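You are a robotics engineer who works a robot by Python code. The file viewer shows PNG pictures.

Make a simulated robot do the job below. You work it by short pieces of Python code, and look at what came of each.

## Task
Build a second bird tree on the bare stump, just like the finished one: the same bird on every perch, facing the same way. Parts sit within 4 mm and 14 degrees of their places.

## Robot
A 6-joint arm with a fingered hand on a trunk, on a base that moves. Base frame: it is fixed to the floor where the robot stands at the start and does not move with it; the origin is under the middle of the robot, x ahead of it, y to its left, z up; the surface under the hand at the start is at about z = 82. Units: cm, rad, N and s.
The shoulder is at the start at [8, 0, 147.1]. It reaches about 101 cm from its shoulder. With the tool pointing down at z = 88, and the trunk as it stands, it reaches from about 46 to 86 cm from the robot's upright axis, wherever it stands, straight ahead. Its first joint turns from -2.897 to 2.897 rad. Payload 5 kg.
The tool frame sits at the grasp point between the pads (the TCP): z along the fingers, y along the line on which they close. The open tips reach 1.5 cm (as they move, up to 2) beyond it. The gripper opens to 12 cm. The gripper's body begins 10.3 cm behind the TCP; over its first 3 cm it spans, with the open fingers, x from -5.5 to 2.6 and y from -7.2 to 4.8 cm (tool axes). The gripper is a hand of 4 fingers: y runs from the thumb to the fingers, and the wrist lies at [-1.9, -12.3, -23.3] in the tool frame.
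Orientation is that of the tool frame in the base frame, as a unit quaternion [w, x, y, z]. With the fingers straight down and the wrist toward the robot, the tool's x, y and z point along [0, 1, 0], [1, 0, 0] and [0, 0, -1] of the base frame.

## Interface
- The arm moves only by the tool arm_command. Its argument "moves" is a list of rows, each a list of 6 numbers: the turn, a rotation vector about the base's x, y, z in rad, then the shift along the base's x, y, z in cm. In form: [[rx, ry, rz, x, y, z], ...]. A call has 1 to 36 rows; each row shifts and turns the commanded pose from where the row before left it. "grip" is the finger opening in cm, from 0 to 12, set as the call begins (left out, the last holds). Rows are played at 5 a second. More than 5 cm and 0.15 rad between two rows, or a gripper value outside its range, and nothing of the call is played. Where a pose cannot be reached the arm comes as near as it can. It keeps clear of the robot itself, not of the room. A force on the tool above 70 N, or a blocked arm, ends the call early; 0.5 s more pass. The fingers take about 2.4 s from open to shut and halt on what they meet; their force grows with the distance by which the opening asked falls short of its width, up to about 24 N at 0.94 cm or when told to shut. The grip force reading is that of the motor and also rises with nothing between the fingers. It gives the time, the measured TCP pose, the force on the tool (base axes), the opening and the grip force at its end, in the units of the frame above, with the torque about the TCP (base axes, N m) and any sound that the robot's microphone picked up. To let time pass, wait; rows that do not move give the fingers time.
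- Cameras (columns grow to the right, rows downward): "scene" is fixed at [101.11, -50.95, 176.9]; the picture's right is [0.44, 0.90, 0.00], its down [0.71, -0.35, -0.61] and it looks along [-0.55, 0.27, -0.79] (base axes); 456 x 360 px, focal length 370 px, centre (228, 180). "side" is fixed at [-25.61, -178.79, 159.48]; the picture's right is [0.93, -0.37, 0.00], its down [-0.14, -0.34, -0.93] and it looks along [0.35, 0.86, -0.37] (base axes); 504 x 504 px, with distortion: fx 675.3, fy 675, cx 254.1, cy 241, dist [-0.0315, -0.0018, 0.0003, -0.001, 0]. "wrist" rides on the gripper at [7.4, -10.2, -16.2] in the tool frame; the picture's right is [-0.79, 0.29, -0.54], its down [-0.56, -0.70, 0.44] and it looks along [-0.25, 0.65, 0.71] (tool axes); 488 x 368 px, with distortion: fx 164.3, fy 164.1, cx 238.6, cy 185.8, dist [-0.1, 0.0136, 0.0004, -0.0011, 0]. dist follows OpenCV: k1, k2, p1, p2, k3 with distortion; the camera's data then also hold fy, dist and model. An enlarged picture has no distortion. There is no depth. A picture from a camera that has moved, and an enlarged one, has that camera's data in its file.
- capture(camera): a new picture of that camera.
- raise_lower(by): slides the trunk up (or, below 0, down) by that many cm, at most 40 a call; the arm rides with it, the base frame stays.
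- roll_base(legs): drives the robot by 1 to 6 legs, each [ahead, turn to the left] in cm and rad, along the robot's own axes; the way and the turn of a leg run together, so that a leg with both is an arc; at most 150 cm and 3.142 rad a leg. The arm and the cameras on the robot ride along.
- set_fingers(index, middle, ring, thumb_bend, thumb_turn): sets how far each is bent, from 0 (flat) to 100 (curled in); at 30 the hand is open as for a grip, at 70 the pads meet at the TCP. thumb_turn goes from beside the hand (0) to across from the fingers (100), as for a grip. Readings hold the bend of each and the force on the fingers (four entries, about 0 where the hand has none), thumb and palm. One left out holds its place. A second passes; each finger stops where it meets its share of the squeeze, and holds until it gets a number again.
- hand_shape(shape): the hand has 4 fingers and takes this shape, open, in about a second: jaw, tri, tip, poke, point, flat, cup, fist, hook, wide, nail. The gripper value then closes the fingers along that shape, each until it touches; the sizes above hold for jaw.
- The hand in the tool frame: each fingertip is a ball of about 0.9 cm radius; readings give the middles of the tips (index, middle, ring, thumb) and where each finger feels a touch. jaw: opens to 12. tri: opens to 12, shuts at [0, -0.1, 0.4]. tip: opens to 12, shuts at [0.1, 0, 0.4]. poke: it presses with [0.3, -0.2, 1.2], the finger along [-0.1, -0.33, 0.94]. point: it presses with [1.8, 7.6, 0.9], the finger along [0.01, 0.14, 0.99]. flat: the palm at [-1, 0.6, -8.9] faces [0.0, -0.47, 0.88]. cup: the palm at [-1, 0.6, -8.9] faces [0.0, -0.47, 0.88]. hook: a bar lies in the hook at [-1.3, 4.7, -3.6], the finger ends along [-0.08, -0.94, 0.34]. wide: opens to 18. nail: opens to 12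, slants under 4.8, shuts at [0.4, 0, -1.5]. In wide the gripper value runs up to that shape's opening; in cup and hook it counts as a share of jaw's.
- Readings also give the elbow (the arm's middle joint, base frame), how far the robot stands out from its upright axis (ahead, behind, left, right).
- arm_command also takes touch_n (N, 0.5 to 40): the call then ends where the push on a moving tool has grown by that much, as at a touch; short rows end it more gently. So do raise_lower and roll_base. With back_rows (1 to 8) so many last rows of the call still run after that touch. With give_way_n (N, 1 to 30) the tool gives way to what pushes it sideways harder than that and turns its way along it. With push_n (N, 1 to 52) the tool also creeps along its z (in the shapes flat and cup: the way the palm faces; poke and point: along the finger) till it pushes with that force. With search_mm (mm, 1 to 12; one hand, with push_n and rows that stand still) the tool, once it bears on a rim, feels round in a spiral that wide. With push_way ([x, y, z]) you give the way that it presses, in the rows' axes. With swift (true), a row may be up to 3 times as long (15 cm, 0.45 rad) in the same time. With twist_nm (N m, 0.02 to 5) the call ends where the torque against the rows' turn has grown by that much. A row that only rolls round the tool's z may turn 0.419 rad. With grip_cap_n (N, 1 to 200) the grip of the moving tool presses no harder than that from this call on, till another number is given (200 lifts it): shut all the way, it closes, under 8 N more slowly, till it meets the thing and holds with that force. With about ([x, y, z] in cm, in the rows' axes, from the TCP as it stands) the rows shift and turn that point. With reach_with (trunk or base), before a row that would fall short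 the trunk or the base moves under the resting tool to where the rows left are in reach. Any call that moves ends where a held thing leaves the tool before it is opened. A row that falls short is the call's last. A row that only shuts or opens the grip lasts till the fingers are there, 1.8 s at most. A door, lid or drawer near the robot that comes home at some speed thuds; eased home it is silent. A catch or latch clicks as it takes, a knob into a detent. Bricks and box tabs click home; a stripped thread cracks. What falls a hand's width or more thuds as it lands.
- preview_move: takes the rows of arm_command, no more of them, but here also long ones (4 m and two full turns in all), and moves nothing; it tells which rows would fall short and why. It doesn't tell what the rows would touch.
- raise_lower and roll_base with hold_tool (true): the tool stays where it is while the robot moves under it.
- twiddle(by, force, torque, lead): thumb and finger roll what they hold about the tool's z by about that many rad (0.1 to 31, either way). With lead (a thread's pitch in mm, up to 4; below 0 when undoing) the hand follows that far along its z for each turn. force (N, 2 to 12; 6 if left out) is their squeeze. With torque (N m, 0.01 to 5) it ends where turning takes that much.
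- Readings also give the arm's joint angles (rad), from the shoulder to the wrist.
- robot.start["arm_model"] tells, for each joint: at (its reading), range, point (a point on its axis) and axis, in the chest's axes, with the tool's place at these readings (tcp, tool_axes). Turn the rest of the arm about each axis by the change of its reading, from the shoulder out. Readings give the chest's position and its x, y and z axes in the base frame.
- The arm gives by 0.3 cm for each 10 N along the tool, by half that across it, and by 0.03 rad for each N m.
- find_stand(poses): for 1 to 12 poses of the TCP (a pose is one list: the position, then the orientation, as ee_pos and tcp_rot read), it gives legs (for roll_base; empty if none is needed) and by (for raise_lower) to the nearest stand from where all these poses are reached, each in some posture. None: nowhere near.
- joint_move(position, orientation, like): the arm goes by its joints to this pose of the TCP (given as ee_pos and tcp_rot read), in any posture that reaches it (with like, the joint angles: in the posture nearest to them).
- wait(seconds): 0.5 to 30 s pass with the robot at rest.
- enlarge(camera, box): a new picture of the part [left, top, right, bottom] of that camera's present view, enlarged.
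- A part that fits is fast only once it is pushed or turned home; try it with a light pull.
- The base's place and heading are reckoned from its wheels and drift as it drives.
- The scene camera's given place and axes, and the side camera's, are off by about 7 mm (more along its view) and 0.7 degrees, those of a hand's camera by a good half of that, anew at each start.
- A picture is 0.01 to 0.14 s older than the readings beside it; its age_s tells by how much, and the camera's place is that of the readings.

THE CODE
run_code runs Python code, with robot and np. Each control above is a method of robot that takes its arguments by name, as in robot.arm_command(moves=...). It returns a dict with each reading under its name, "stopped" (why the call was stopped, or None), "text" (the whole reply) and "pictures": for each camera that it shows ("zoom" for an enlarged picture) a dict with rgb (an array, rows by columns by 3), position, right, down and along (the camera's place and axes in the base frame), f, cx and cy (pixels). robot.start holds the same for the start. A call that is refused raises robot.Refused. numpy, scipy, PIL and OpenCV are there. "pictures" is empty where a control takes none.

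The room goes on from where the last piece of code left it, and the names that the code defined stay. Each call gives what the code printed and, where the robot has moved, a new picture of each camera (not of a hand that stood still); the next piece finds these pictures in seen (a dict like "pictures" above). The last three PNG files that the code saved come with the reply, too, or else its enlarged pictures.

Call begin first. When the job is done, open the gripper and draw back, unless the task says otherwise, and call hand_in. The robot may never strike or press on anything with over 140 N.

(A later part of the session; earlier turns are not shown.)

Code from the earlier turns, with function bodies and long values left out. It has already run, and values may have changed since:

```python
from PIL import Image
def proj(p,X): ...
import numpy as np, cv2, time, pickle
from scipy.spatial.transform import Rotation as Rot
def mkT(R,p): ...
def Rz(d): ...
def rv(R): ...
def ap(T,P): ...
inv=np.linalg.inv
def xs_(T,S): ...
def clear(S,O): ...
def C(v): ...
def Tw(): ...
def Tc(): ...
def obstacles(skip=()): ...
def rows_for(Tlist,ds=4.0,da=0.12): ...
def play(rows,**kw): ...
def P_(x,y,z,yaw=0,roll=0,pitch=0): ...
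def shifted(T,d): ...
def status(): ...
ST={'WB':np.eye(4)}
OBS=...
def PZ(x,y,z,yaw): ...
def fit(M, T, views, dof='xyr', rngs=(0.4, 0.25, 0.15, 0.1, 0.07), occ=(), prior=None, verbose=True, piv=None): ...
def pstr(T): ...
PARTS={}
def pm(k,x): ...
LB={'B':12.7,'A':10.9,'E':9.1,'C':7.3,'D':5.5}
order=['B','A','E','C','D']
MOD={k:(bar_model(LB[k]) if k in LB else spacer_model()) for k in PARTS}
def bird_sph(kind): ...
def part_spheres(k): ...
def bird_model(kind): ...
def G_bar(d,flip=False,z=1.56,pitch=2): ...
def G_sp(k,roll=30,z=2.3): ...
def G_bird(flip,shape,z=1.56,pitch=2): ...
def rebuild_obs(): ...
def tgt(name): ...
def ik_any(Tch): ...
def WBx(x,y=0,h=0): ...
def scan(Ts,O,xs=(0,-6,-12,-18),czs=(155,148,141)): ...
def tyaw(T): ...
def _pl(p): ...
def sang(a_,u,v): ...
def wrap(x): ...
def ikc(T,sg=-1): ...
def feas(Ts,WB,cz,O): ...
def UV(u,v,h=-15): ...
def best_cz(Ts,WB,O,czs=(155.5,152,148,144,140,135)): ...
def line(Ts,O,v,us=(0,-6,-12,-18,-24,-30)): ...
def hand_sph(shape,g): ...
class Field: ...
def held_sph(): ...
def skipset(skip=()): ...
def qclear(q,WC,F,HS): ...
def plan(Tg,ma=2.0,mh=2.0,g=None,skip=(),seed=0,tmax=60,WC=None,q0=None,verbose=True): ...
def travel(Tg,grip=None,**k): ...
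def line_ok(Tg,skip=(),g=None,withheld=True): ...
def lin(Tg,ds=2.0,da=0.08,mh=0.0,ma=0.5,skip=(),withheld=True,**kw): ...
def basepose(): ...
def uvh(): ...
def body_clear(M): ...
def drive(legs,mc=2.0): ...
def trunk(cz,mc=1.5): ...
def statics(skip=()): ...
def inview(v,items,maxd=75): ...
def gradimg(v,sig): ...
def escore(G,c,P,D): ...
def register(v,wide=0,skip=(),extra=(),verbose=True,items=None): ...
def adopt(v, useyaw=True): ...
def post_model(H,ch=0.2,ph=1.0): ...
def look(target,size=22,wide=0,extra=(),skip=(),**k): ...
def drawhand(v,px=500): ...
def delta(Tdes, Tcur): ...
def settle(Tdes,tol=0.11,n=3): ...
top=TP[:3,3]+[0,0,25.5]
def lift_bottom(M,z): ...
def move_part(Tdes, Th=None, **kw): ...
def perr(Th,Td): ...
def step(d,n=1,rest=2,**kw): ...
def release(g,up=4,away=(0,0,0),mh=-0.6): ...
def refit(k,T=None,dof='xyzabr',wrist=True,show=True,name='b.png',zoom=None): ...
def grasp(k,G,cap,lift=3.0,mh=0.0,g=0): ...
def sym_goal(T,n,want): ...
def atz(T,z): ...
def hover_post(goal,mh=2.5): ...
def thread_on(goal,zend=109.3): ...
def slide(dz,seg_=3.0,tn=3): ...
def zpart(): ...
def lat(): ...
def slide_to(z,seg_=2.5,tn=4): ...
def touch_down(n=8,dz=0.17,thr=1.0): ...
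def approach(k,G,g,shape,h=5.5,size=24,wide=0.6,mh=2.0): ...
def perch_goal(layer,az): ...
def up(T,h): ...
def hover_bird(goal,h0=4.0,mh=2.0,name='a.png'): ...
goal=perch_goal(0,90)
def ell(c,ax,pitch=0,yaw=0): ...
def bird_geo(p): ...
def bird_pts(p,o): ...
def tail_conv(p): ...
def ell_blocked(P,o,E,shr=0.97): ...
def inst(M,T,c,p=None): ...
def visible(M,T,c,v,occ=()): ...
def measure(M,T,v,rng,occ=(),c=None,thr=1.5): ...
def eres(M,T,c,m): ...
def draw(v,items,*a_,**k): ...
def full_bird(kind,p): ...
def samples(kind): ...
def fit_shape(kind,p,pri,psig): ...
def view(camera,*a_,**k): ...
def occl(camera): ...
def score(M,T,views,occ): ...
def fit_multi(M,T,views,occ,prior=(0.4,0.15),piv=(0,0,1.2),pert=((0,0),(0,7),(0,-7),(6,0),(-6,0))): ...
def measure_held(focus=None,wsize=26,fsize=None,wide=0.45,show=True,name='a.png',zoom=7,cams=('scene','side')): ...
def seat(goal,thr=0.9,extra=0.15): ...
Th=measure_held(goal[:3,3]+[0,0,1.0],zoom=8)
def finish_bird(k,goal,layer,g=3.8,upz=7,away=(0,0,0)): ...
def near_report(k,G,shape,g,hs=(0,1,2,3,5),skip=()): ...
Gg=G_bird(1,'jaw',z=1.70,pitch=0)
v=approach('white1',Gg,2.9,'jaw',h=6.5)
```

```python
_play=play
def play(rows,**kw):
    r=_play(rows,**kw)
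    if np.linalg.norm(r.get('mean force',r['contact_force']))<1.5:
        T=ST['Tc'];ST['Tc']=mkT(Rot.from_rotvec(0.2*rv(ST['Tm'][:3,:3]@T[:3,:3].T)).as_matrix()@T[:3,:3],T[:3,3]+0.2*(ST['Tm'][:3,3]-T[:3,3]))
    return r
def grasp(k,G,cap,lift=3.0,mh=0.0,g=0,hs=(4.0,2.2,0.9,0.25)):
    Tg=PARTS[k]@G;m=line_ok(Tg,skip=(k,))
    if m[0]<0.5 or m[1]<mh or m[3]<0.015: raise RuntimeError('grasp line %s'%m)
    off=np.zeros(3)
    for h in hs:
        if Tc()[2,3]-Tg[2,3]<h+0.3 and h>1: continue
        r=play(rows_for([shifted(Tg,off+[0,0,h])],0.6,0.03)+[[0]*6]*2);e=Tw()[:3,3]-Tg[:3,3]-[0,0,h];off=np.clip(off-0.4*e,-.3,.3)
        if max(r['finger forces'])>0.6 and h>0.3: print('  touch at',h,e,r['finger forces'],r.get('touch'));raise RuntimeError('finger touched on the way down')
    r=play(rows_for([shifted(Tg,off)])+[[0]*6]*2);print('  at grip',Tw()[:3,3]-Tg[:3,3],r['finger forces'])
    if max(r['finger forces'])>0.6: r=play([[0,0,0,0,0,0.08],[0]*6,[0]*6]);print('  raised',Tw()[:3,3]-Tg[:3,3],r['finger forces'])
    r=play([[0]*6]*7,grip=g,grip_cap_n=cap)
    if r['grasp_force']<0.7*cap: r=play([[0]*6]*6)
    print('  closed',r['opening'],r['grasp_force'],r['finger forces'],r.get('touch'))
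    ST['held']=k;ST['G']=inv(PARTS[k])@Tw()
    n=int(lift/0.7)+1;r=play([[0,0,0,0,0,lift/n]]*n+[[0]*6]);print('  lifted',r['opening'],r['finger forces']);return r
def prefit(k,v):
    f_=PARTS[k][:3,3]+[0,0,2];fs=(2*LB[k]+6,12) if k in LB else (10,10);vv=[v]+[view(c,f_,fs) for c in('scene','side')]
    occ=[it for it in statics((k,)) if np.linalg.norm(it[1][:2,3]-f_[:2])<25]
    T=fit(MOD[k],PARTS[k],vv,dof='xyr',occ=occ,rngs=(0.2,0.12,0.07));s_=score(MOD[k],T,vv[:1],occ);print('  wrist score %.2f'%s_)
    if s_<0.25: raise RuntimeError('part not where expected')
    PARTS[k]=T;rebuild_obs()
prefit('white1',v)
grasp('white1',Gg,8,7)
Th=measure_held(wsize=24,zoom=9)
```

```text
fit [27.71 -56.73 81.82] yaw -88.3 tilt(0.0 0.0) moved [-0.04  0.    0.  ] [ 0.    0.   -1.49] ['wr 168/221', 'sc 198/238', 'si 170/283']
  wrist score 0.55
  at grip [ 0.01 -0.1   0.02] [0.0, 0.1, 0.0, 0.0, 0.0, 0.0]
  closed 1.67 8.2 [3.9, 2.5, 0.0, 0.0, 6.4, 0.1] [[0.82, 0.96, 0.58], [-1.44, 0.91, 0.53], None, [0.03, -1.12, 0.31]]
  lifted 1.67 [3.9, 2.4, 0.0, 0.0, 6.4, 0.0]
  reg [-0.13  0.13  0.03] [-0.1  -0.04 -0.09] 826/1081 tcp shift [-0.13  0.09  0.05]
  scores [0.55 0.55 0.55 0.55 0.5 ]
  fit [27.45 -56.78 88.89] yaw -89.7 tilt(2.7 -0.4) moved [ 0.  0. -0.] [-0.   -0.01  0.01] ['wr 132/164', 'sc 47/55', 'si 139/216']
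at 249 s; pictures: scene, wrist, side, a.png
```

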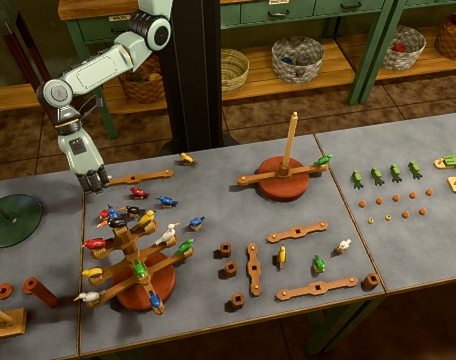

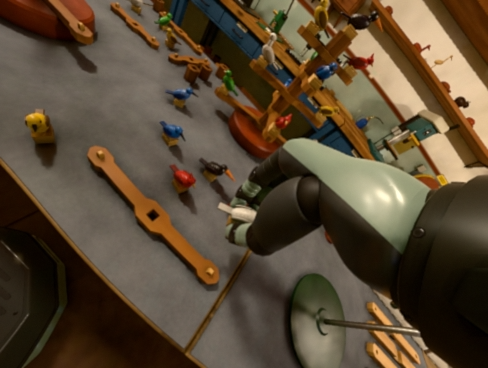

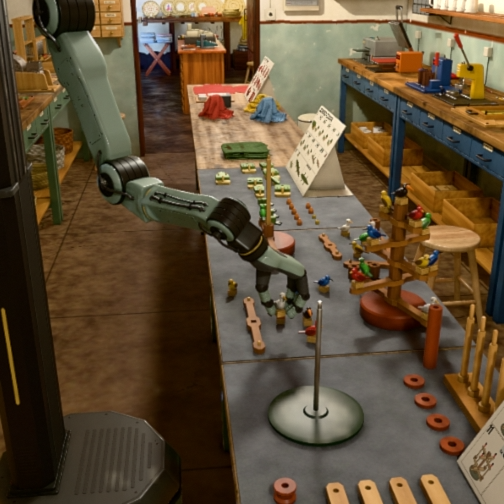

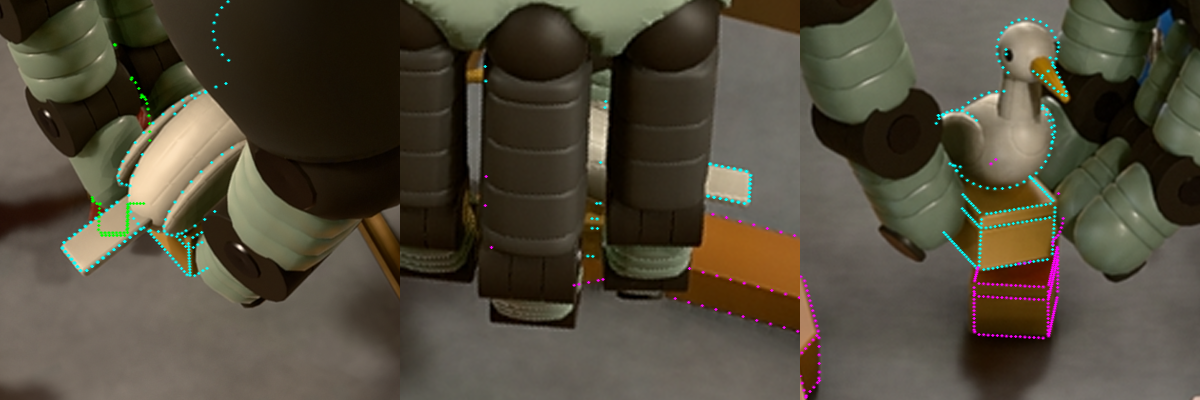

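```python
def hover_bird(goal,h0=3.5,mh=2.0,name='a.png',h1=1.35):
    Tg=up(goal,h0)@ST['G'];travel(Tg,mh=mh)
    Th=measure_held(goal[:3,3]+[0,0,h0-1],wide=0.6,show=False);adopt(ST['vv'][0],False);perr(Th,goal)
    print('  seat clearance',line_ok(goal@ST['G'],withheld=False))
    for i in range(3):
        move_part(up(goal,h1));Th=measure_held(goal[:3,3]+[0,0,1.5],zoom=8,name=name);perr(Th,goal)
        e=ap(inv(goal),Th[:3,3]);a_=np.degrees(rv(Th[:3,:3]@goal[:3,:3].T))
        if np.linalg.norm(e[:2])<0.085 and np.abs(a_).max()<2.5: break
    return Th
goal=perch_goal(0,-90);print(pstr(goal))
Th=hover_bird(goal)
```

```text
[42.91 -17.90 86.79] yaw -104.2 tilt(-0.4 0.1)
  plan ends: arm 19.2 12.0 hand 5.5 2.6 self 9.7 5.7
  path nodes 3 rows 29 min clear [12.03  2.59]
stopped: None dev 0.49
  reg [ 0.09 -0.05 -0.01] [ 0.02 -0.12 -0.15] 974/1322 tcp shift [ 0.09 -0.07  0.  ]
  scores [0.55 0.51 0.35 0.33 0.32]
  fit [43.12 -17.53 90.49] yaw -103.6 tilt(-2.5 2.3) moved [ 0.  0. -0.] [-0.06  0.01 -0.03] ['wr 130/153', 'sc 2/3', 'si 141/210']
  part-goal [0.2  0.37 3.7 ] rot [-2.28 -2.16  0.62]
  seat clearance [11.64  0.39  5.85  0.79]
stopped: None dev 0.47
  reg [0.03 0.02 0.01] [ 0.15 -0.03 -0.14] 1035/1368 tcp shift [ 0.02  0.04 -0.01]
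  scores [0.58 0.55 0.54 0.45 0.28]
  fit [42.70 -18.20 88.00] yaw -104.3 tilt(0.5 -0.4) moved [ 0. -0. -0.] [-0.04 -0.02 -0.02] ['wr 136/161', 'sc 5/9', 'si 157/235']
  part-goal [-0.22 -0.3   1.2 ] rot [ 0.43  0.86 -0.12]
  reg [-0.   -0.06  0.01] [ 0.11 -0.06 -0.1 ] 998/1344 tcp shift [-0.   -0.05 -0.  ]
  scores [0.6  0.6  0.6  0.6  0.51]
  fit [42.90 -17.81 88.13] yaw -104.5 tilt(0.1 0.0) moved [0. 0. 0.] [ 0.   -0.01  0.  ] ['wr 131/156', 'sc 3/12', 'si 160/219']
  part-goal [-0.01  0.09  1.34] rot [ 0.04  0.43 -0.29]
  reg [-0.06  0.08 -0.  ] [ 0.15 -0.12 -0.08] 977/1312 tcp shift [-0.04  0.1  -0.01]
  scores [0.6  0.6  0.6  0.6  0.48]
  fit [42.89 -17.94 88.20] yaw -104.4 tilt(-0.8 0.4) moved [0. 0. 0.] [ 0. -0.  0.] ['wr 129/155', 'sc 3/13', 'si 159/221']
  part-goal [-0.02 -0.04  1.41] rot [-0.38 -0.39 -0.16]
at 258 s; pictures: scene, wrist, side, a.png
```

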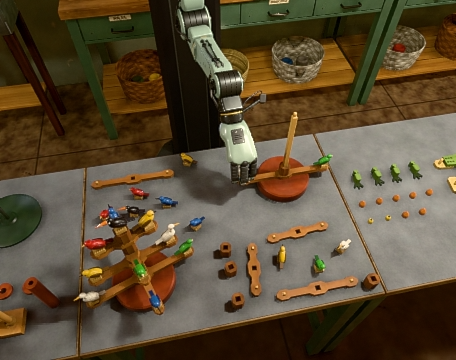

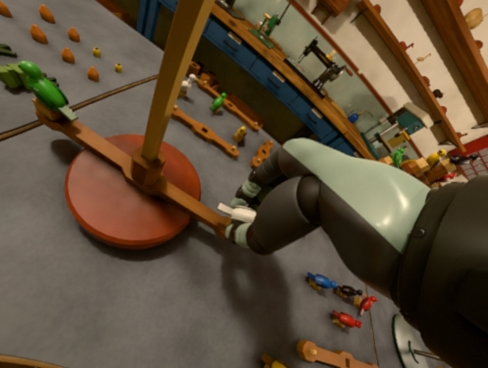

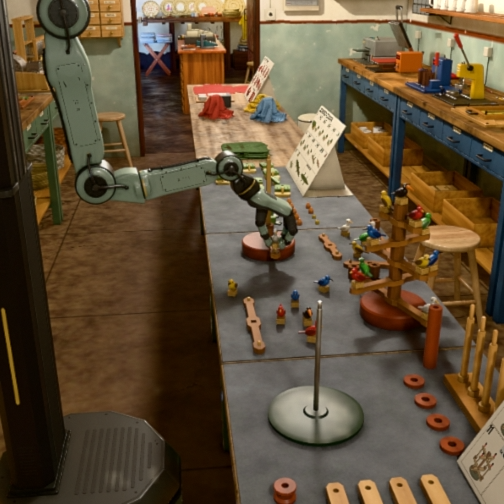

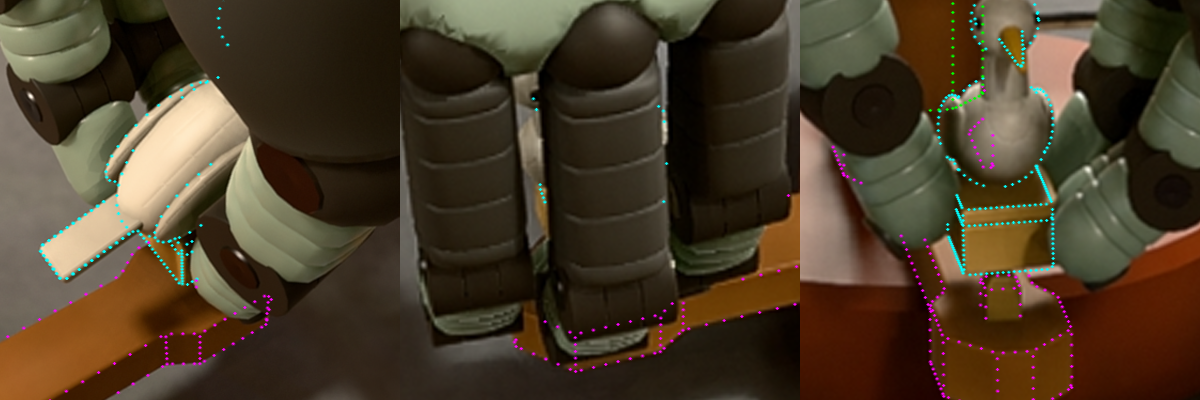

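```python
def travel(Tg,grip=None,**k):
    Ts=plan(Tg,g=grip,**k);kw={} if grip is None else {'grip':grip}
    rows=rows_for(Ts,4.5,0.14)
    while len(rows)>1 and np.abs(rows[-1]).max()<1e-6: rows.pop()
    last=np.array(rows[-2:]);rows=rows[:-2]+[list(last[0]/2)]*2*(len(last)>1)+[list(last[-1]*f_) for f_ in(0.4,0.3,0.2,0.1)]+[[0]*6]*2+[[0,0,0,0,0,0.2],[0,0,0,0,0,-0.1],[0,0,0,0,0,-0.1],[0]*6,[0]*6]
    r=play(rows,**kw)
    if r['stopped'] or np.linalg.norm(Tw()[:3,3]-Tg[:3,3])>0.7: status();raise RuntimeError('travel ended off')
    return r
def step(d,n=1,rest=2,quiet=False,**kw):
    r=play([[0,0,0]+list(ST['WB'][:3,:3].T@np.array(d,float)/n)]*n+[[0]*6]*rest,**kw)
    Th=Tw()@inv(ST['G']) if ST['held'] else Tw()
    print('  z %.2f'%Th[2,3],'F',r.get('mean force',r['contact_force']),'ff',[r['finger forces'][i] for i in(0,1,2,4)]);return r
h=seat(goal)
if h<0.25: finish_bird('white1',goal,0,g=3.4,upz=8)
```

```text
z 87.98 F [-0.08, -0.17, -0.27] ff [3.7, 2.9, 0.0, 6.7]
  z 87.90 F [-0.12, 0.02, -0.36] ff [4.3, 2.3, 0.0, 6.6]
  z 87.69 F [0.08, -0.42, -0.48] ff [4.4, 2.2, 0.0, 6.6]
  z 87.53 F [-0.17, -0.21, 0.03] ff [4.6, 2.7, 0.1, 7.5]
  z 87.54 F [-0.31, -0.3, 0.33] ff [4.6, 3.0, 0.0, 7.5]
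  z 87.33 F [0.11, -0.56, 0.23] ff [4.6, 2.9, 0.0, 7.5]
  z 87.24 F [0.38, -0.28, 0.0] ff [4.5, 2.3, 0.1, 6.7]
  z 86.89 F [0.03, -0.29, -0.16] ff [4.1, 2.3, 0.0, 6.4]
  z 86.94 F [0.05, 0.19, 1.36] ff [4.4, 2.8, 0.1, 7.3]
  contact at height 0.13 [0.22, -0.37, 1.56]
  released: opening 3.13 ff [0.1, 0.0, 0.1, 0.0, 0.0, 0.0]
  fit [46.04 -5.58 85.40] yaw -103.9 tilt(-0.6 0.1) moved [0.   0.01 0.  ] [-0.04 -0.27  0.32] ['sc 291/349', 'si 176/275']
  reg [ 0.12 -0.14  0.04] [ 0.1  -0.15 -0.07] 519/679 tcp shift [ 0.15 -0.13  0.04]
  fit [42.96 -17.91 86.80] yaw -105.0 tilt(0.7 -0.2) moved [-0.02 -0.    0.01] [ 0.26  1.38 -1.17] ['wr 179/225', 'sc 217/269', 'si 157/256']
  part-goal [-0.02 -0.    0.01] rot [ 0.26  1.38 -1.17]
at 273 s; pictures: scene, wrist, side, b.png
```

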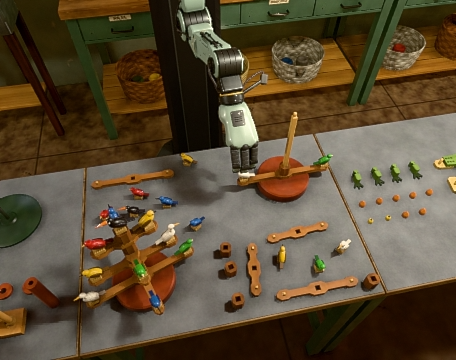

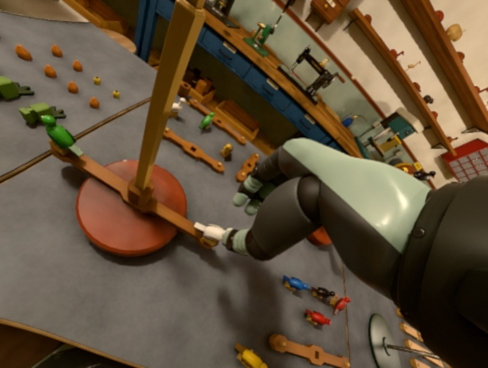

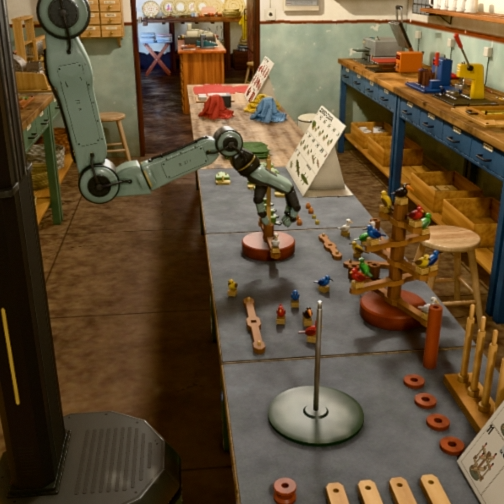

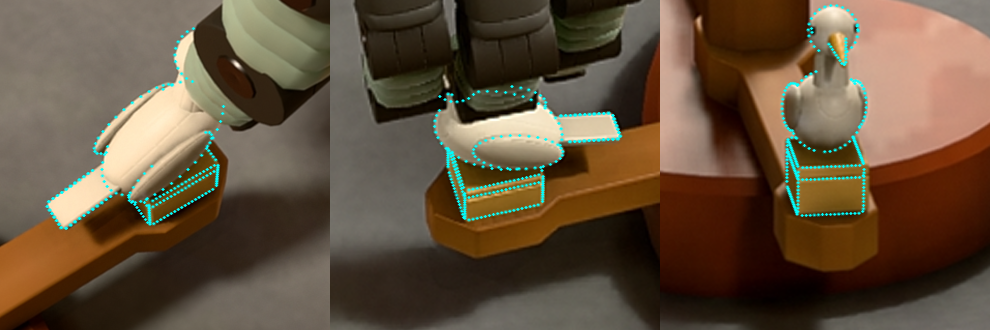

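```python
trunk(155.3)
Gb=G_bar(4.7,0,z=1.70,pitch=0)
Tt_=tgt('B1')@G_bar(4.7,1,z=1.7,pitch=0)
print(feas([shifted(Tt_,[0,0,z]) for z in np.linspace(0,23.3,6)],basepose(),155.3,obstacles(('A',))))
print(near_report('A',Gb,'tri',3.4))
v=approach('A',Gb,3.4,'tri',h=5.5);prefit('A',v)
grasp('A',Gb,16,7)
Th=measure_held(wsize=26,zoom=12)
```

```text
{'arm': np.float64(5.5446799587288105), 'lim': np.float64(0.07722854674221868), 'self': np.float64(10.297301519101843), 'q5': np.float64(1.4246553547881382), 'q': array([-0.13,  0.52,  0.  ,  0.97,  0.65, -1.42, -1.5 ])}
{'A': np.float64(0.84)}
  plan ends: arm 13.5 24.2 hand 5.9 9.5 self 6.2 7.0
  path nodes 2 rows 23 min clear [14.65  5.68]
  reg [-0.05  0.01  0.  ] [ 0.01  0.08 -0.13] 824/1052 tcp shift [-0.09 -0.01 -0.01]
  true-cmd [-0.03 -0.02  0.14] [ 0.04 -0.12 -0.07]
  descent clearance (arm, hand, self, joint) [12.11  1.79  7.01  0.85] to part 0.87
  fit [24.88 -47.65 81.80] yaw 75.2 tilt(0.0 0.0) moved [ 0. -0.  0.] [0.   0.   0.01] ['wr 256/306', 'sc 369/418', 'si 188/270']
  wrist score 0.65
  at grip [-0.    0.09  0.13] [1.3, 0.0, 0.1, 0.0, 0.1, 0.0]
  raised [-0.05  0.12  0.14] [0.3, 0.1, 0.0, 0.0, 0.0, 0.1]
  closed 1.24 16.3 [7.9, 7.2, 0.0, 0.0, 15.0, 0.0] [[1.1, 0.73, 0.55], [-1.13, 0.78, 0.44], None, [0.06, -1.09, 0.28]]
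  lifted 1.28 [7.8, 7.4, 0.0, 0.0, 15.1, 0.0]
  reg [-0.13  0.13 -0.04] [ 0.04 -0.08 -0.14] 619/872 tcp shift [-0.14  0.13 -0.04]
  fit [24.51 -47.65 88.81] yaw 75.9 tilt(0.8 0.7) moved [-0.35 -0.08  0.12] [-0.62  0.79  0.87] ['wr 252/301', 'sc 308/351', 'si 117/191']
at 298 s; pictures: scene, wrist, side, b.png, a.png
```

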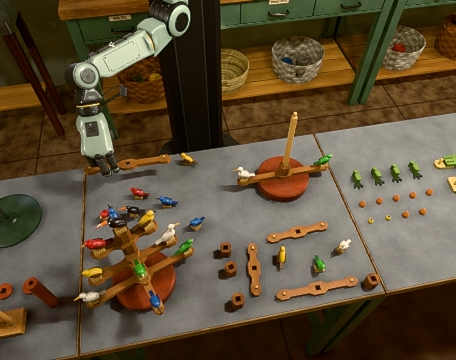

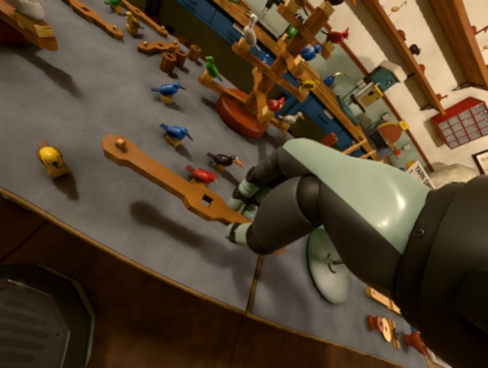

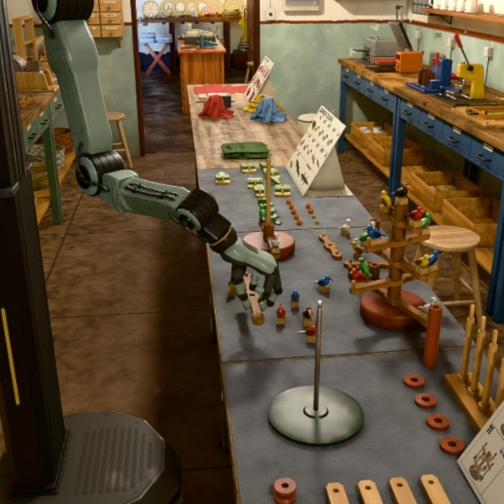

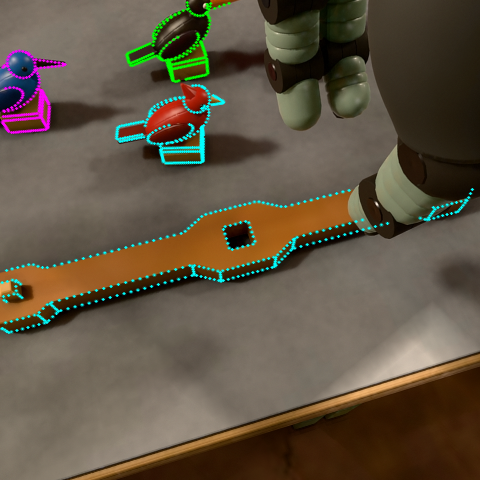

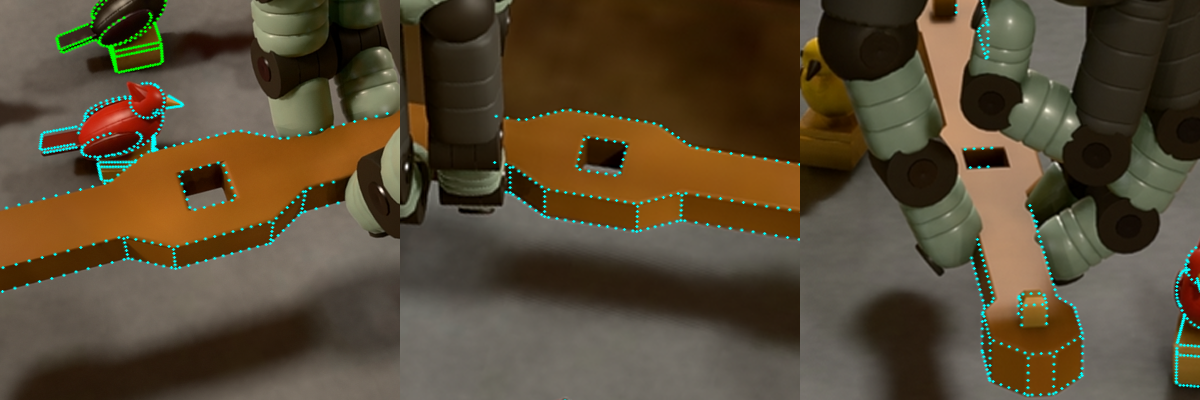

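```python
def hover_post(goal,mh=2.5,z0=113.3):
    Tg=atz(goal,z0)@ST['G'];travel(Tg,mh=mh)
    Th=measure_held(top+[0,0,1.5],wide=0.6,show=False);adopt(ST['vv'][0],False);perr(Th,goal)
    print('  slide clearance',line_ok(goal@ST['G'],withheld=False))
    for i in range(3):
        move_part(atz(goal,111.8));Th=measure_held(top+[0,0,1.0]);perr(Th,goal)
        a_=np.degrees(rv(Th[:3,:3]@goal[:3,:3].T))
        if np.linalg.norm((Th[:3,3]-goal[:3,3])[:2])<0.1 and np.abs(a_).max()<1.6: break
    return Th
goal=sym_goal(tgt('B1'),2,76)
Th=hover_post(goal);status()
```

```text
plan ends: arm 19.2 19.2 hand 5.3 1.5 self 7.0 14.5
  path nodes 3 rows 35 min clear [16.01  1.53]
  reg [ 0.21  0.15 -0.06] [ 0.07  0.03 -0.12] 1333/2183 tcp shift [ 0.22  0.15 -0.05]
  fit [46.16 -5.34 113.16] yaw 162.5 tilt(-0.7 0.8) moved [-0.08  0.22 -0.14] [-0.89 -1.1  -2.3 ] ['wr 235/266', 'sc 109/138', 'si 237/411']
  part-goal [ 0.16  0.22 22.69] rot [-0.76 -0.74 -2.46]
  slide clearance [ 6.1   1.35 13.58  0.1 ]
  reg [-0.03 -0.06 -0.06] [ 0.11  0.05 -0.06] 1342/2127 tcp shift [-0.03 -0.04 -0.05]
  fit [46.00 -5.68 111.80] yaw 166.6 tilt(-0.5 -0.4) moved [ 0.05 -0.25 -0.04] [ 0.21 -0.3   1.78] ['wr 221/297', 'sc 93/139', 'si 272/412']
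  part-goal [ 0.   -0.11 21.33] rot [ 0.41 -0.46  1.56]
  reg [-0.02 -0.19  0.02] [ 0.17  0.19 -0.11] 1385/2213 tcp shift [-0.06 -0.16  0.02]
  fit [45.96 -5.60 111.85] yaw 165.5 tilt(0.2 -0.3) moved [-0.02  0.08 -0.05] [0.29 0.06 0.14] ['wr 200/301', 'sc 64/133', 'si 269/413']
  part-goal [-0.04 -0.04 21.38] rot [0.34 0.16 0.52]
t 309.0 p [ 50.49  -6.45 113.56] cmd [ 50.48  -6.48 113.51] F [-0.5, -0.7, -1.9] open 1.32 gf 16.5 ff [7.9, 7.1, 0.0, 0.0, 15.0, 0.0] q [-0.13  0.6   0.    1.47  0.7  -1.91 -1.13] chestz 155.3
at 309 s; pictures: scene, wrist, side, a.png
```

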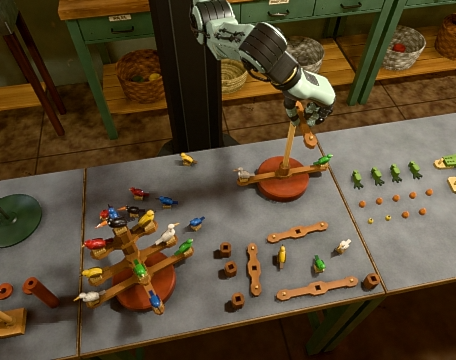

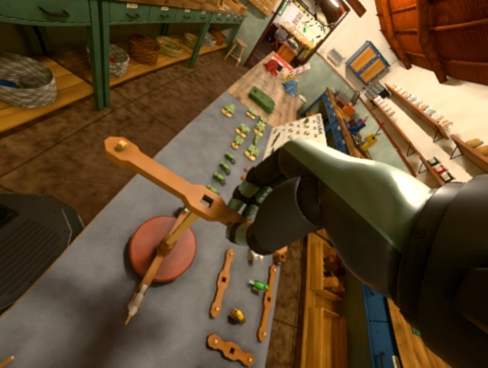

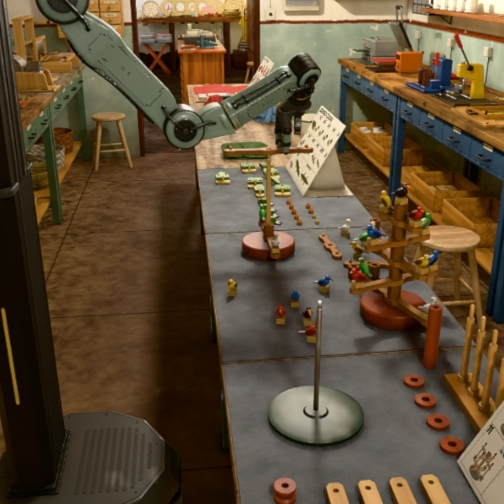

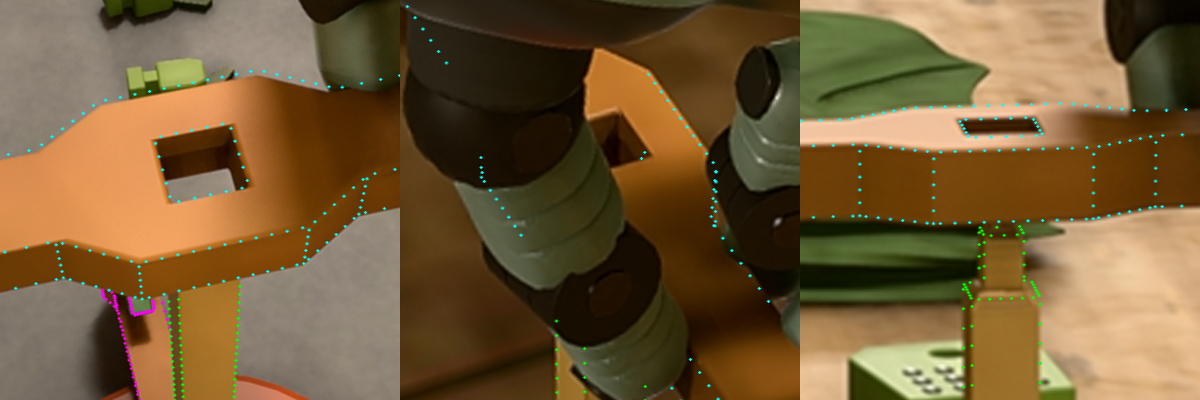

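```python
ok=thread_on(goal,109.4)
if ok: ok=slide_to(102)
Th=measure_held();perr(Th,goal)
if ok:
    move_part(atz(goal,Th[2,3]-0.3),rest=1)
    if slide_to(goal[2,3]+0.6): print(touch_down())
    Th=measure_held(name='b.png');perr(Th,goal)
```

```text
z 110.58 F [0.04, -0.07, -0.49] ff [7.8, 7.2, 0.1, 15.1]
  z 110.34 F [-0.34, -0.41, -0.45] ff [7.7, 7.2, 0.1, 15.1]
  z 110.09 F [-0.17, -0.32, 0.06] ff [7.9, 7.2, 0.1, 15.2]
  z 109.88 F [-0.29, 0.26, 0.12] ff [7.8, 7.3, 0.1, 15.0]
  z 109.46 F [-0.37, 0.2, -0.24] ff [8.1, 7.1, 0.0, 15.1]
  z 109.25 F [-0.86, 0.34, -0.56] ff [7.9, 7.2, 0.1, 15.1]
  z 106.70 F [-0.2, 0.08, -0.08] ff [8.0, 7.2, 0.0, 15.0]
  z 104.20 F [0.33, 0.22, -0.18] ff [8.6, 6.5, 0.0, 14.8]
  z 102.04 F [-1.21, 0.21, -0.48] ff [8.5, 6.5, 0.1, 14.9]
  reg [-0.04 -0.1  -0.05] [ 0.04  0.03 -0.1 ] 827/1235 tcp shift [-0.04 -0.11 -0.05]
  fit [46.02 -5.57 102.04] yaw 166.1 tilt(0.8 1.2) moved [0.02 0.03 0.05] [-0.88  0.94  1.07] ['wr 213/265', 'sc 66/96', 'si 267/399']
  part-goal [ 0.02 -0.01 11.57] rot [-1.17  0.78  1.15]
  z 99.34 F [-0.63, -0.34, -0.39] ff [8.7, 6.5, 0.1, 15.2]
  z 96.77 F [-0.9, 0.33, -0.71] ff [8.6, 6.5, 0.0, 15.2]
  z 94.20 F [-0.88, 0.17, -0.81] ff [8.6, 6.6, 0.1, 15.2]
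  z 91.72 F [0.21, 0.45, -1.02] ff [8.7, 6.5, 0.0, 15.0]
  z 91.06 F [0.37, 1.03, -0.63] ff [9.4, 6.3, 0.1, 14.8]
  z 90.80 F [-0.37, 0.3, -0.6] ff [9.5, 6.1, 0.1, 14.6]
  z 90.76 F [-0.37, 0.63, -0.32] ff [9.7, 6.1, 0.0, 14.7]
  z 90.47 F [-0.29, 0.95, -0.27] ff [9.5, 6.1, 0.0, 14.7]
  z 90.38 F [0.7, 0.66, -0.07] ff [9.0, 6.8, 0.0, 15.2]
  z 90.31 F [1.67, 0.95, 1.08] ff [9.9, 6.5, 0.0, 15.4]
True
  reg [ 0.03  0.03 -0.03] [ 0.07  0.08 -0.17] 558/719 tcp shift [ 0.03  0.01 -0.04]
  fit [45.96 -5.57 90.44] yaw 164.6 tilt(2.0 -0.5) moved [-0.2  -0.21  0.16] [ 0.28  1.78 -0.06] ['wr 205/262', 'sc 37/50', 'si 314/400']
  part-goal [-0.04 -0.   -0.03] rot [ 0.52  1.96 -0.4 ]
at 334 s; pictures: scene, wrist, side, a.png, b.png
```

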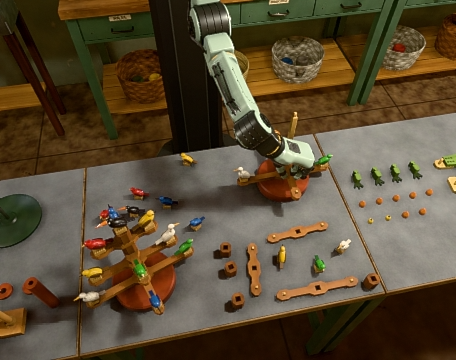

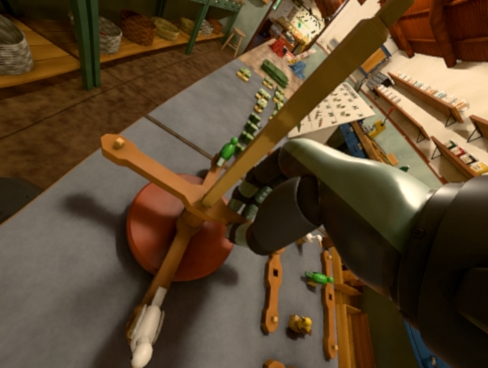

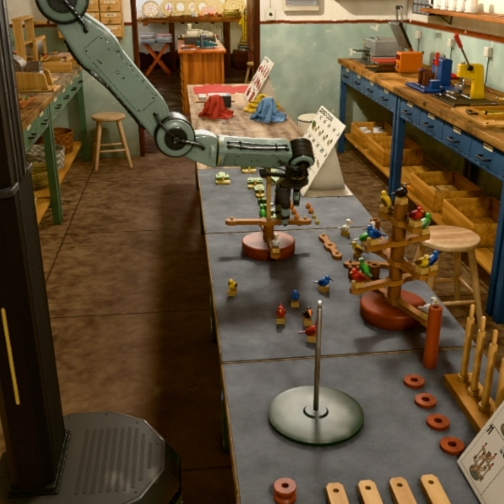

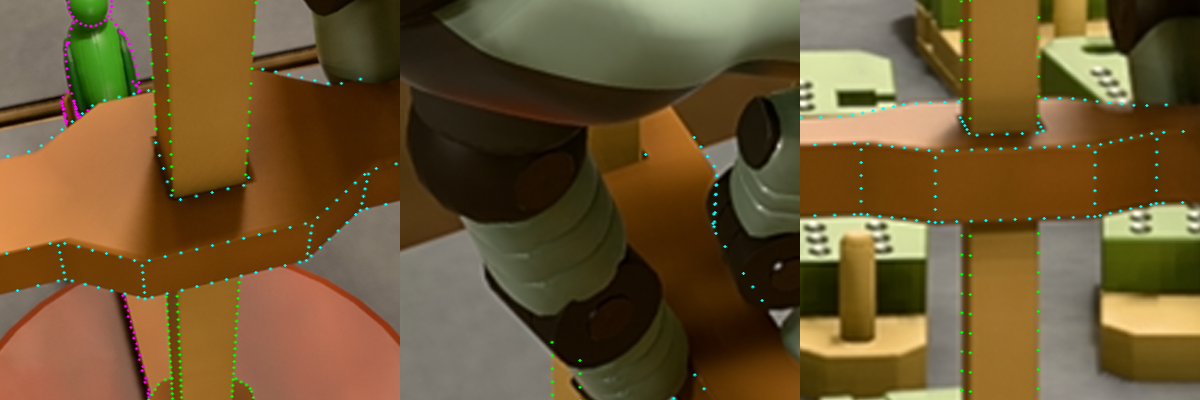

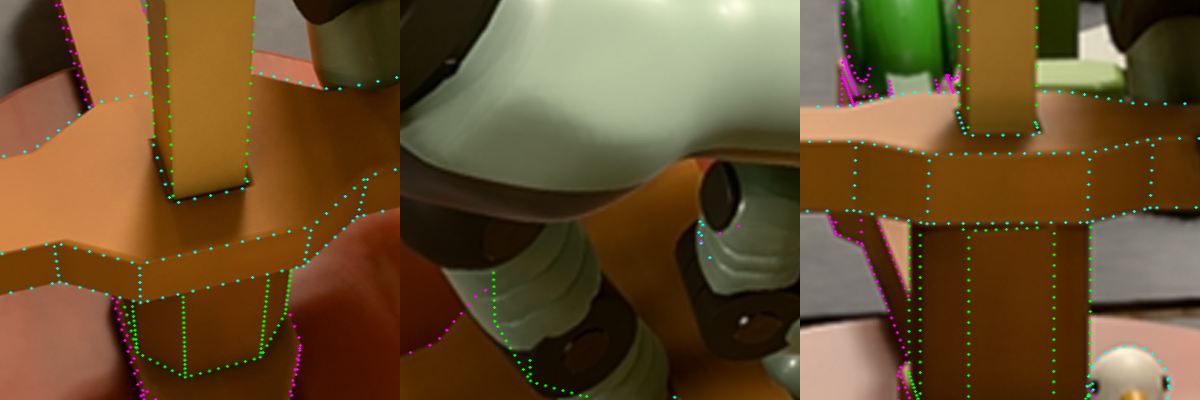

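```python
step([0,0,0.06],1,0)
release(4.0,5,-Tc()[:3,0]*1.5)
refit('A',wrist=False);perr(PARTS['A'],goal)
seq=[('sN','S1'),('blue2',(1,0)),('red2',(1,180)),('E','B2'),('sM','S2'),('white2',(2,90)),('yellow1',(2,-90)),('C','B3'),('sF','S3'),('green2',(3,0)),('blue1',(3,180)),('D','B4'),('yellow2',(4,90)),('red1',(4,-90)),('sC','S4'),('black','top')]
def future(n,skip):
    O=dict(OBS)
    for k,t in seq[:n]: O[k]=xs_(tgt(t),part_spheres(k))
    return np.vstack([x for k,x in O.items() if k!=skip])
def grips(k):
    if k in LB: return [('f%d'%f,G_bar({'D':0,'C':4.2}.get(k,4.7),f,z=1.7,pitch=0),'tri',3.2 if k!='D' else 4.4) for f in(0,1)]
    if k[0]=='s': return [('k%d r%d'%(j,ro),G_sp(j,ro,2.5),'tri',4.2) for j in range(4) for ro in(30,0)]
    return [('f%d'%f,G_bird(f,sh,z=1.7,pitch=0),sh,2.9) for f,sh in((0,'tri'),(1,'jaw'))]
def best_stand(Ts,O,v,us=(1,-3,-7,-12,-18)):
    best=None;O=O[(O[:,2]+O[:,3]>94)]
    for u in us:
        b_=best_cz(Ts,UV(u,v),O,czs=(155.5,153,150,147,144,141,138,135,132))
        if b_ and (best is None or min(b_[1],5)>min(best[2],5)+0.2): best=(u,*b_)
    return '      -      ' if best is None else 'u%3d %d %4.1f'%best
for n,(k,t) in enumerate(seq):
    if k in('yellow1','red1','black'):continue
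    O=future(n,k)
    for nm,G,sh,g in grips(k):
        T=PARTS[k]@G;row=[best_stand([T,shifted(T,[0,0,6])],O,v_) for v_ in(0,-13.7,-28)]
        if all('-      ' in x for x in row): continue
        hc=min(clear(xs_(shifted(T,[0,0,z]),hand_sph(sh,g)),O) for z in(0,2,4,8))
        print('%-8s %-7s yaw %4d hand %4.1f |'%(k,nm,tyaw(T),hc),' | '.join(row))
```

```text
z 90.47 F [1.2, 0.7, 2.1] ff [10.0, 6.4, 0.0, 15.2]
  released: opening 4.02 ff [0.0, 0.1, 0.0, 0.0, 0.0, 0.1]
  fit [45.98 -5.57 90.40] yaw 164.5 tilt(0.0 -0.1) moved [ 0.02 -0.01 -0.04] [-0.47 -1.96 -0.1 ] ['sc 70/85', 'si 324/409']
  part-goal [-0.02 -0.01 -0.07] rot [ 0.06  0.01 -0.51]
sN       k0 r30  yaw  -26 hand -2.2 | u  1 155  6.0 | u  1 155  6.0 | u  1 155  6.0
sN       k0 r0   yaw  -26 hand -0.6 | u  1 155  9.0 | u  1 155  9.0 | u  1 155  9.0
sN       k1 r30  yaw   63 hand -1.6 |       -       |       -       | u  1 132 -3.8
sN       k1 r0   yaw   63 hand -1.5 | u  1 147 -1.9 | u  1 153 -2.1 | u  1 155 -2.5
sN       k3 r30  yaw -116 hand  0.9 | u  1 155  1.8 | u  1 155  4.3 | u  1 155  5.8
sN       k3 r0   yaw -116 hand  0.7 | u -3 150  4.4 | u  1 153  8.5 | u  1 147 11.4
blue2    f0      yaw -159 hand  2.9 | u  1 153  6.8 | u  1 155  6.8 |       -      
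blue2    f1      yaw   20 hand  1.2 | u  1 155 10.1 | u  1 155 10.1 | u  1 155 10.1
red2     f0      yaw -125 hand -0.5 | u  1 155  4.7 | u  1 155  4.7 | u  1 155  4.7
red2     f1      yaw   54 hand -1.1 |       -       | u  1 150 10.1 | u  1 155 10.1
E        f0      yaw  -14 hand  3.4 | u  1 150  2.1 | u  1 147  6.4 | u  1 141  9.9
sM       k0 r30  yaw   -2 hand -4.0 | u  1 144 -4.2 | u  1 150 -4.2 | u  1 155 -4.2
sM       k0 r0   yaw   -2 hand  1.7 | u  1 155  3.2 | u  1 155  3.2 | u  1 155  3.2
sM       k1 r0   yaw   87 hand -2.5 |       -       | u  1 135 -0.2 | u  1 138 -1.8
sM       k3 r30  yaw  -92 hand  1.4 | u -3 155  5.5 | u  1 155  5.5 | u  1 155  6.0
sM       k3 r0   yaw  -92 hand  1.5 | u  1 153  4.5 | u  1 153  9.2 | u  1 147 11.3
white2   f1      yaw   15 hand  3.1 | u -3 153 -3.4 | u  1 153 -0.7 | u  1 144  2.0
C        f0      yaw  -10 hand -0.1 | u -3 155  2.2 | u-12 153  2.8 | u -3 155  2.7
sF       k0 r30  yaw  -14 hand  0.9 | u  1 138 -3.4 | u  1 144 -3.5 | u  1 147 -3.8
sF       k0 r0   yaw  -14 hand  3.5 | u  1 150  4.9 | u  1 153  5.1 | u  1 150  5.6
sF       k3 r30  yaw -104 hand  1.3 | u  1 150  2.9 | u -3 144  5.0 | u  1 141  4.5
sF       k3 r0   yaw -104 hand  1.3 | u  1 135  1.2 | u  1 132  6.6 |       -      
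green2   f0      yaw -109 hand  3.7 | u  1 135 -1.7 |       -       |       -      
green2   f1      yaw   70 hand  4.7 | u  1 138  2.2 | u  1 135  5.7 |       -      
blue1    f1      yaw  -24 hand  1.7 | u  1 155 10.1 | u  1 155 10.1 | u -3 155 10.1
D        f0      yaw -113 hand  1.6 | u  1 144 -0.5 | u  1 141  3.5 |       -      
D        f1      yaw   66 hand  0.9 | u  1 138  3.0 | u  1 144  3.1 | u  1 144  2.7
yellow2  f0      yaw   58 hand 10.1 | u  1 147  5.1 | u  1 150  7.8 | u  1 147  7.9
yellow2  f1      yaw -121 hand  7.2 | u  1 144 -1.5 |       -       |       -      
sC       k0 r30  yaw  -15 hand 10.9 | u  1 147 -2.7 | u  1 132 -3.4 |       -      
sC       k0 r0   yaw  -15 hand 15.3 | u  1 147 -1.0 | u  1 135 -4.5 |       -      
sC       k3 r30  yaw -105 hand 12.1 | u  1 135 -0.3 |       -       |       -
at 338 s; pictures: scene, wrist, side, b.png
```

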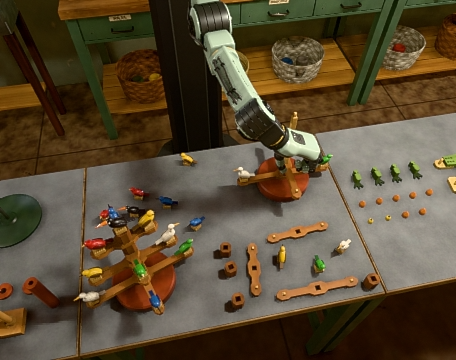

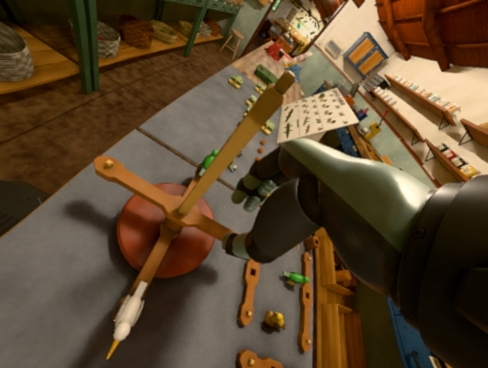

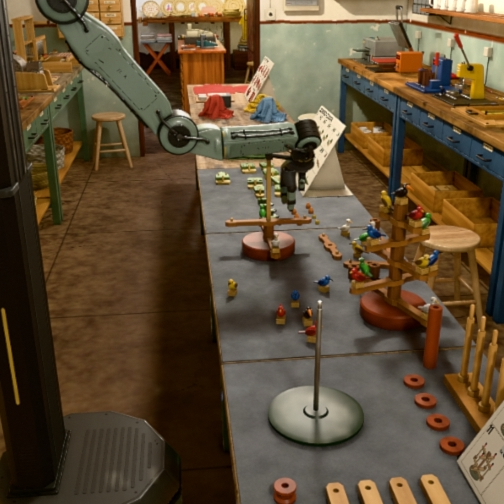

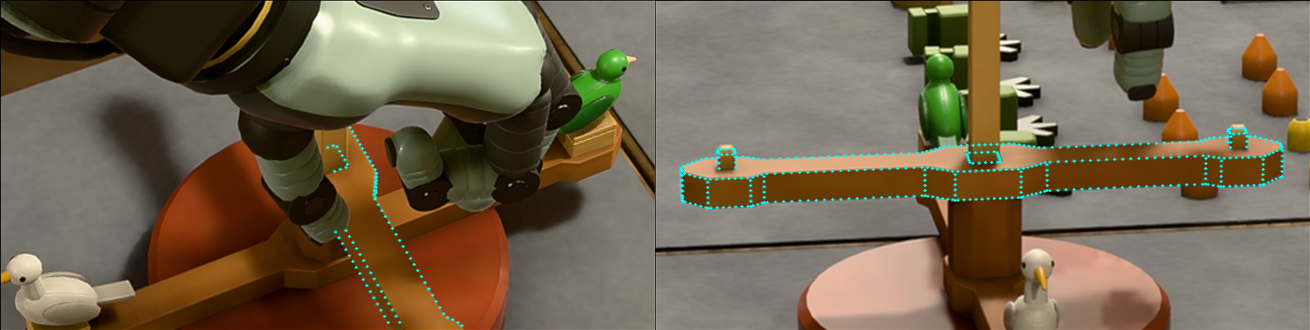

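```python
seq=[('sC','S1'),('blue1',(1,0)),('red1',(1,180)),('E','B2'),('sN','S2'),('white2',(2,90)),('yellow1',(2,-90)),('C','B3'),('sM','S3'),('green2',(3,0)),('blue2',(3,180)),('D','B4'),('yellow2',(4,90)),('red2',(4,-90)),('sF','S4'),('black','top')]
print(uvh())
O=obstacles();O=O[O[:,2]+O[:,3]>92]
def stands(T,O,us,hs,v=-13.7,czs=np.arange(155.5,128,-2),h=6):
    for u in us:
        out=[]
        for hd in hs:
            best=None
            for cz in czs:
                m=feas([T,shifted(T,[0,0,h])],UV(u,v,hd),cz,O)
                if m and m['self']>-3 and m['q'][3]>0.45 and (best is None or m['arm']>best[1]+0.1): best=(cz,m['arm'],m['lim'])
            out.append('      -       ' if best is None else '%5.1f %4.1f %.2f'%best)
        print('  u',u,' | '.join(out))
for nm,T in [('white2',PARTS['white2']@G_bird(1,'jaw',1.7,0)),('white2+12',PARTS['white2']@PZ(0,0,0,12)@G_bird(1,'jaw',1.7,0)),('sC30',PARTS['sC']@G_sp(0,30,2.5)),('sC34',PARTS['sC']@G_sp(0,34,2.5))]:
    print(nm);stands(T,O,(0,3,6),(-15,-45,-75))
```

```text
[-12.02 -13.75 -14.49]
white2
  u 0 151.5 -1.0 0.59 | 149.5 -0.1 0.44 | 143.5  0.0 0.42
  u 3 155.5 -0.1 0.53 | 151.5  0.1 0.59 | 147.5  0.4 0.46
  u 6 155.5 -0.4 0.76 | 155.5  0.9 0.53 | 151.5  1.0 0.43
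white2+12
  u 0 151.5  1.0 0.46 | 147.5  1.5 0.51 | 141.5  1.8 0.47
  u 3 153.5  1.1 0.61 | 151.5  2.0 0.50 | 145.5  2.1 0.53
  u 6 155.5  1.4 0.70 | 155.5  3.0 0.43 | 149.5  2.6 0.53
sC30
  u 0 139.5  1.7 0.46 | 133.5  2.9 0.55 |       -       
  u 3 143.5  2.1 0.53 | 139.5  3.3 0.53 | 131.5  3.8 0.52
  u 6 147.5  2.4 0.54 | 143.5  3.7 0.58 | 137.5  4.2 0.52
sC34
  u 0 139.5  2.5 0.44 | 133.5  3.7 0.55 |       -       
  u 3 143.5  2.9 0.50 | 139.5  4.1 0.52 | 131.5  4.7 0.54
  u 6 147.5  3.2 0.51 | 143.5  4.5 0.56 | 137.5  5.0 0.53
at 338 s; pictures: none, as the robot has not moved
```

```python
WC=ST['WB']@ST['chest']
for T in [P_(27,-35,118,-20),P_(25,-42,112,-20),P_(30,-30,120,-15),P_(24,-45,118,-30)]:
    print(T[:3,3],feas([T],basepose(),155.3,obstacles()))
travel(P_(25,-42,112,-20))
v=view('wrist',list(Rz(-15)@[33,-14,10]),(130,90),px=900,kmax=2,up=Rz(-15)@[1,0,0])
im=(255*(v['rgb']/255.)**0.5).astype(np.uint8);c=C(v)
for t in np.linspace(0,6.28,60):
    u=proj(c,Rz(-15)@[4+34*np.cos(t),-13.7+34*np.sin(t),15]);cv2.circle(im,(int(u[0]),int(u[1])),2,(0,255,255),-1)
Image.fromarray(im).save('a.png')
```

```text
[ 27. -35. 118.] {'arm': np.float64(22.816542795207013), 'lim': np.float64(0.07425227225996633), 'self': np.float64(4.288859456549005), 'q5': np.float64(1.9328777277400337), 'q': array([ 0.49,  0.1 ,  0.  ,  2.45,  0.25, -1.93, -0.23])}
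[ 25. -42. 112.] {'arm': np.float64(22.548825733116033), 'lim': np.float64(0.2572677344170977), 'self': np.float64(3.537362865298018), 'q5': np.float64(1.7498622655829024), 'q': array([ 0.68,  0.07,  0.  ,  2.25,  0.35, -1.75, -0.42])}
[ 30. -30. 120.] None
[ 24. -45. 118.] {'arm': np.float64(23.66502536160209), 'lim': np.float64(0.10422315203118093), 'self': np.float64(5.088253164980419), 'q5': np.float64(1.9029068479688191), 'q': array([ 0.71,  0.19,  0.  ,  2.32,  0.27, -1.9 , -0.27])}
  plan ends: arm 7.4 24.5 hand 2.8 21.4 self 13.9 6.6
  path nodes 2 rows 28 min clear [8.82 3.26]
at 346 s; pictures: scene, wrist, side, a.png
```

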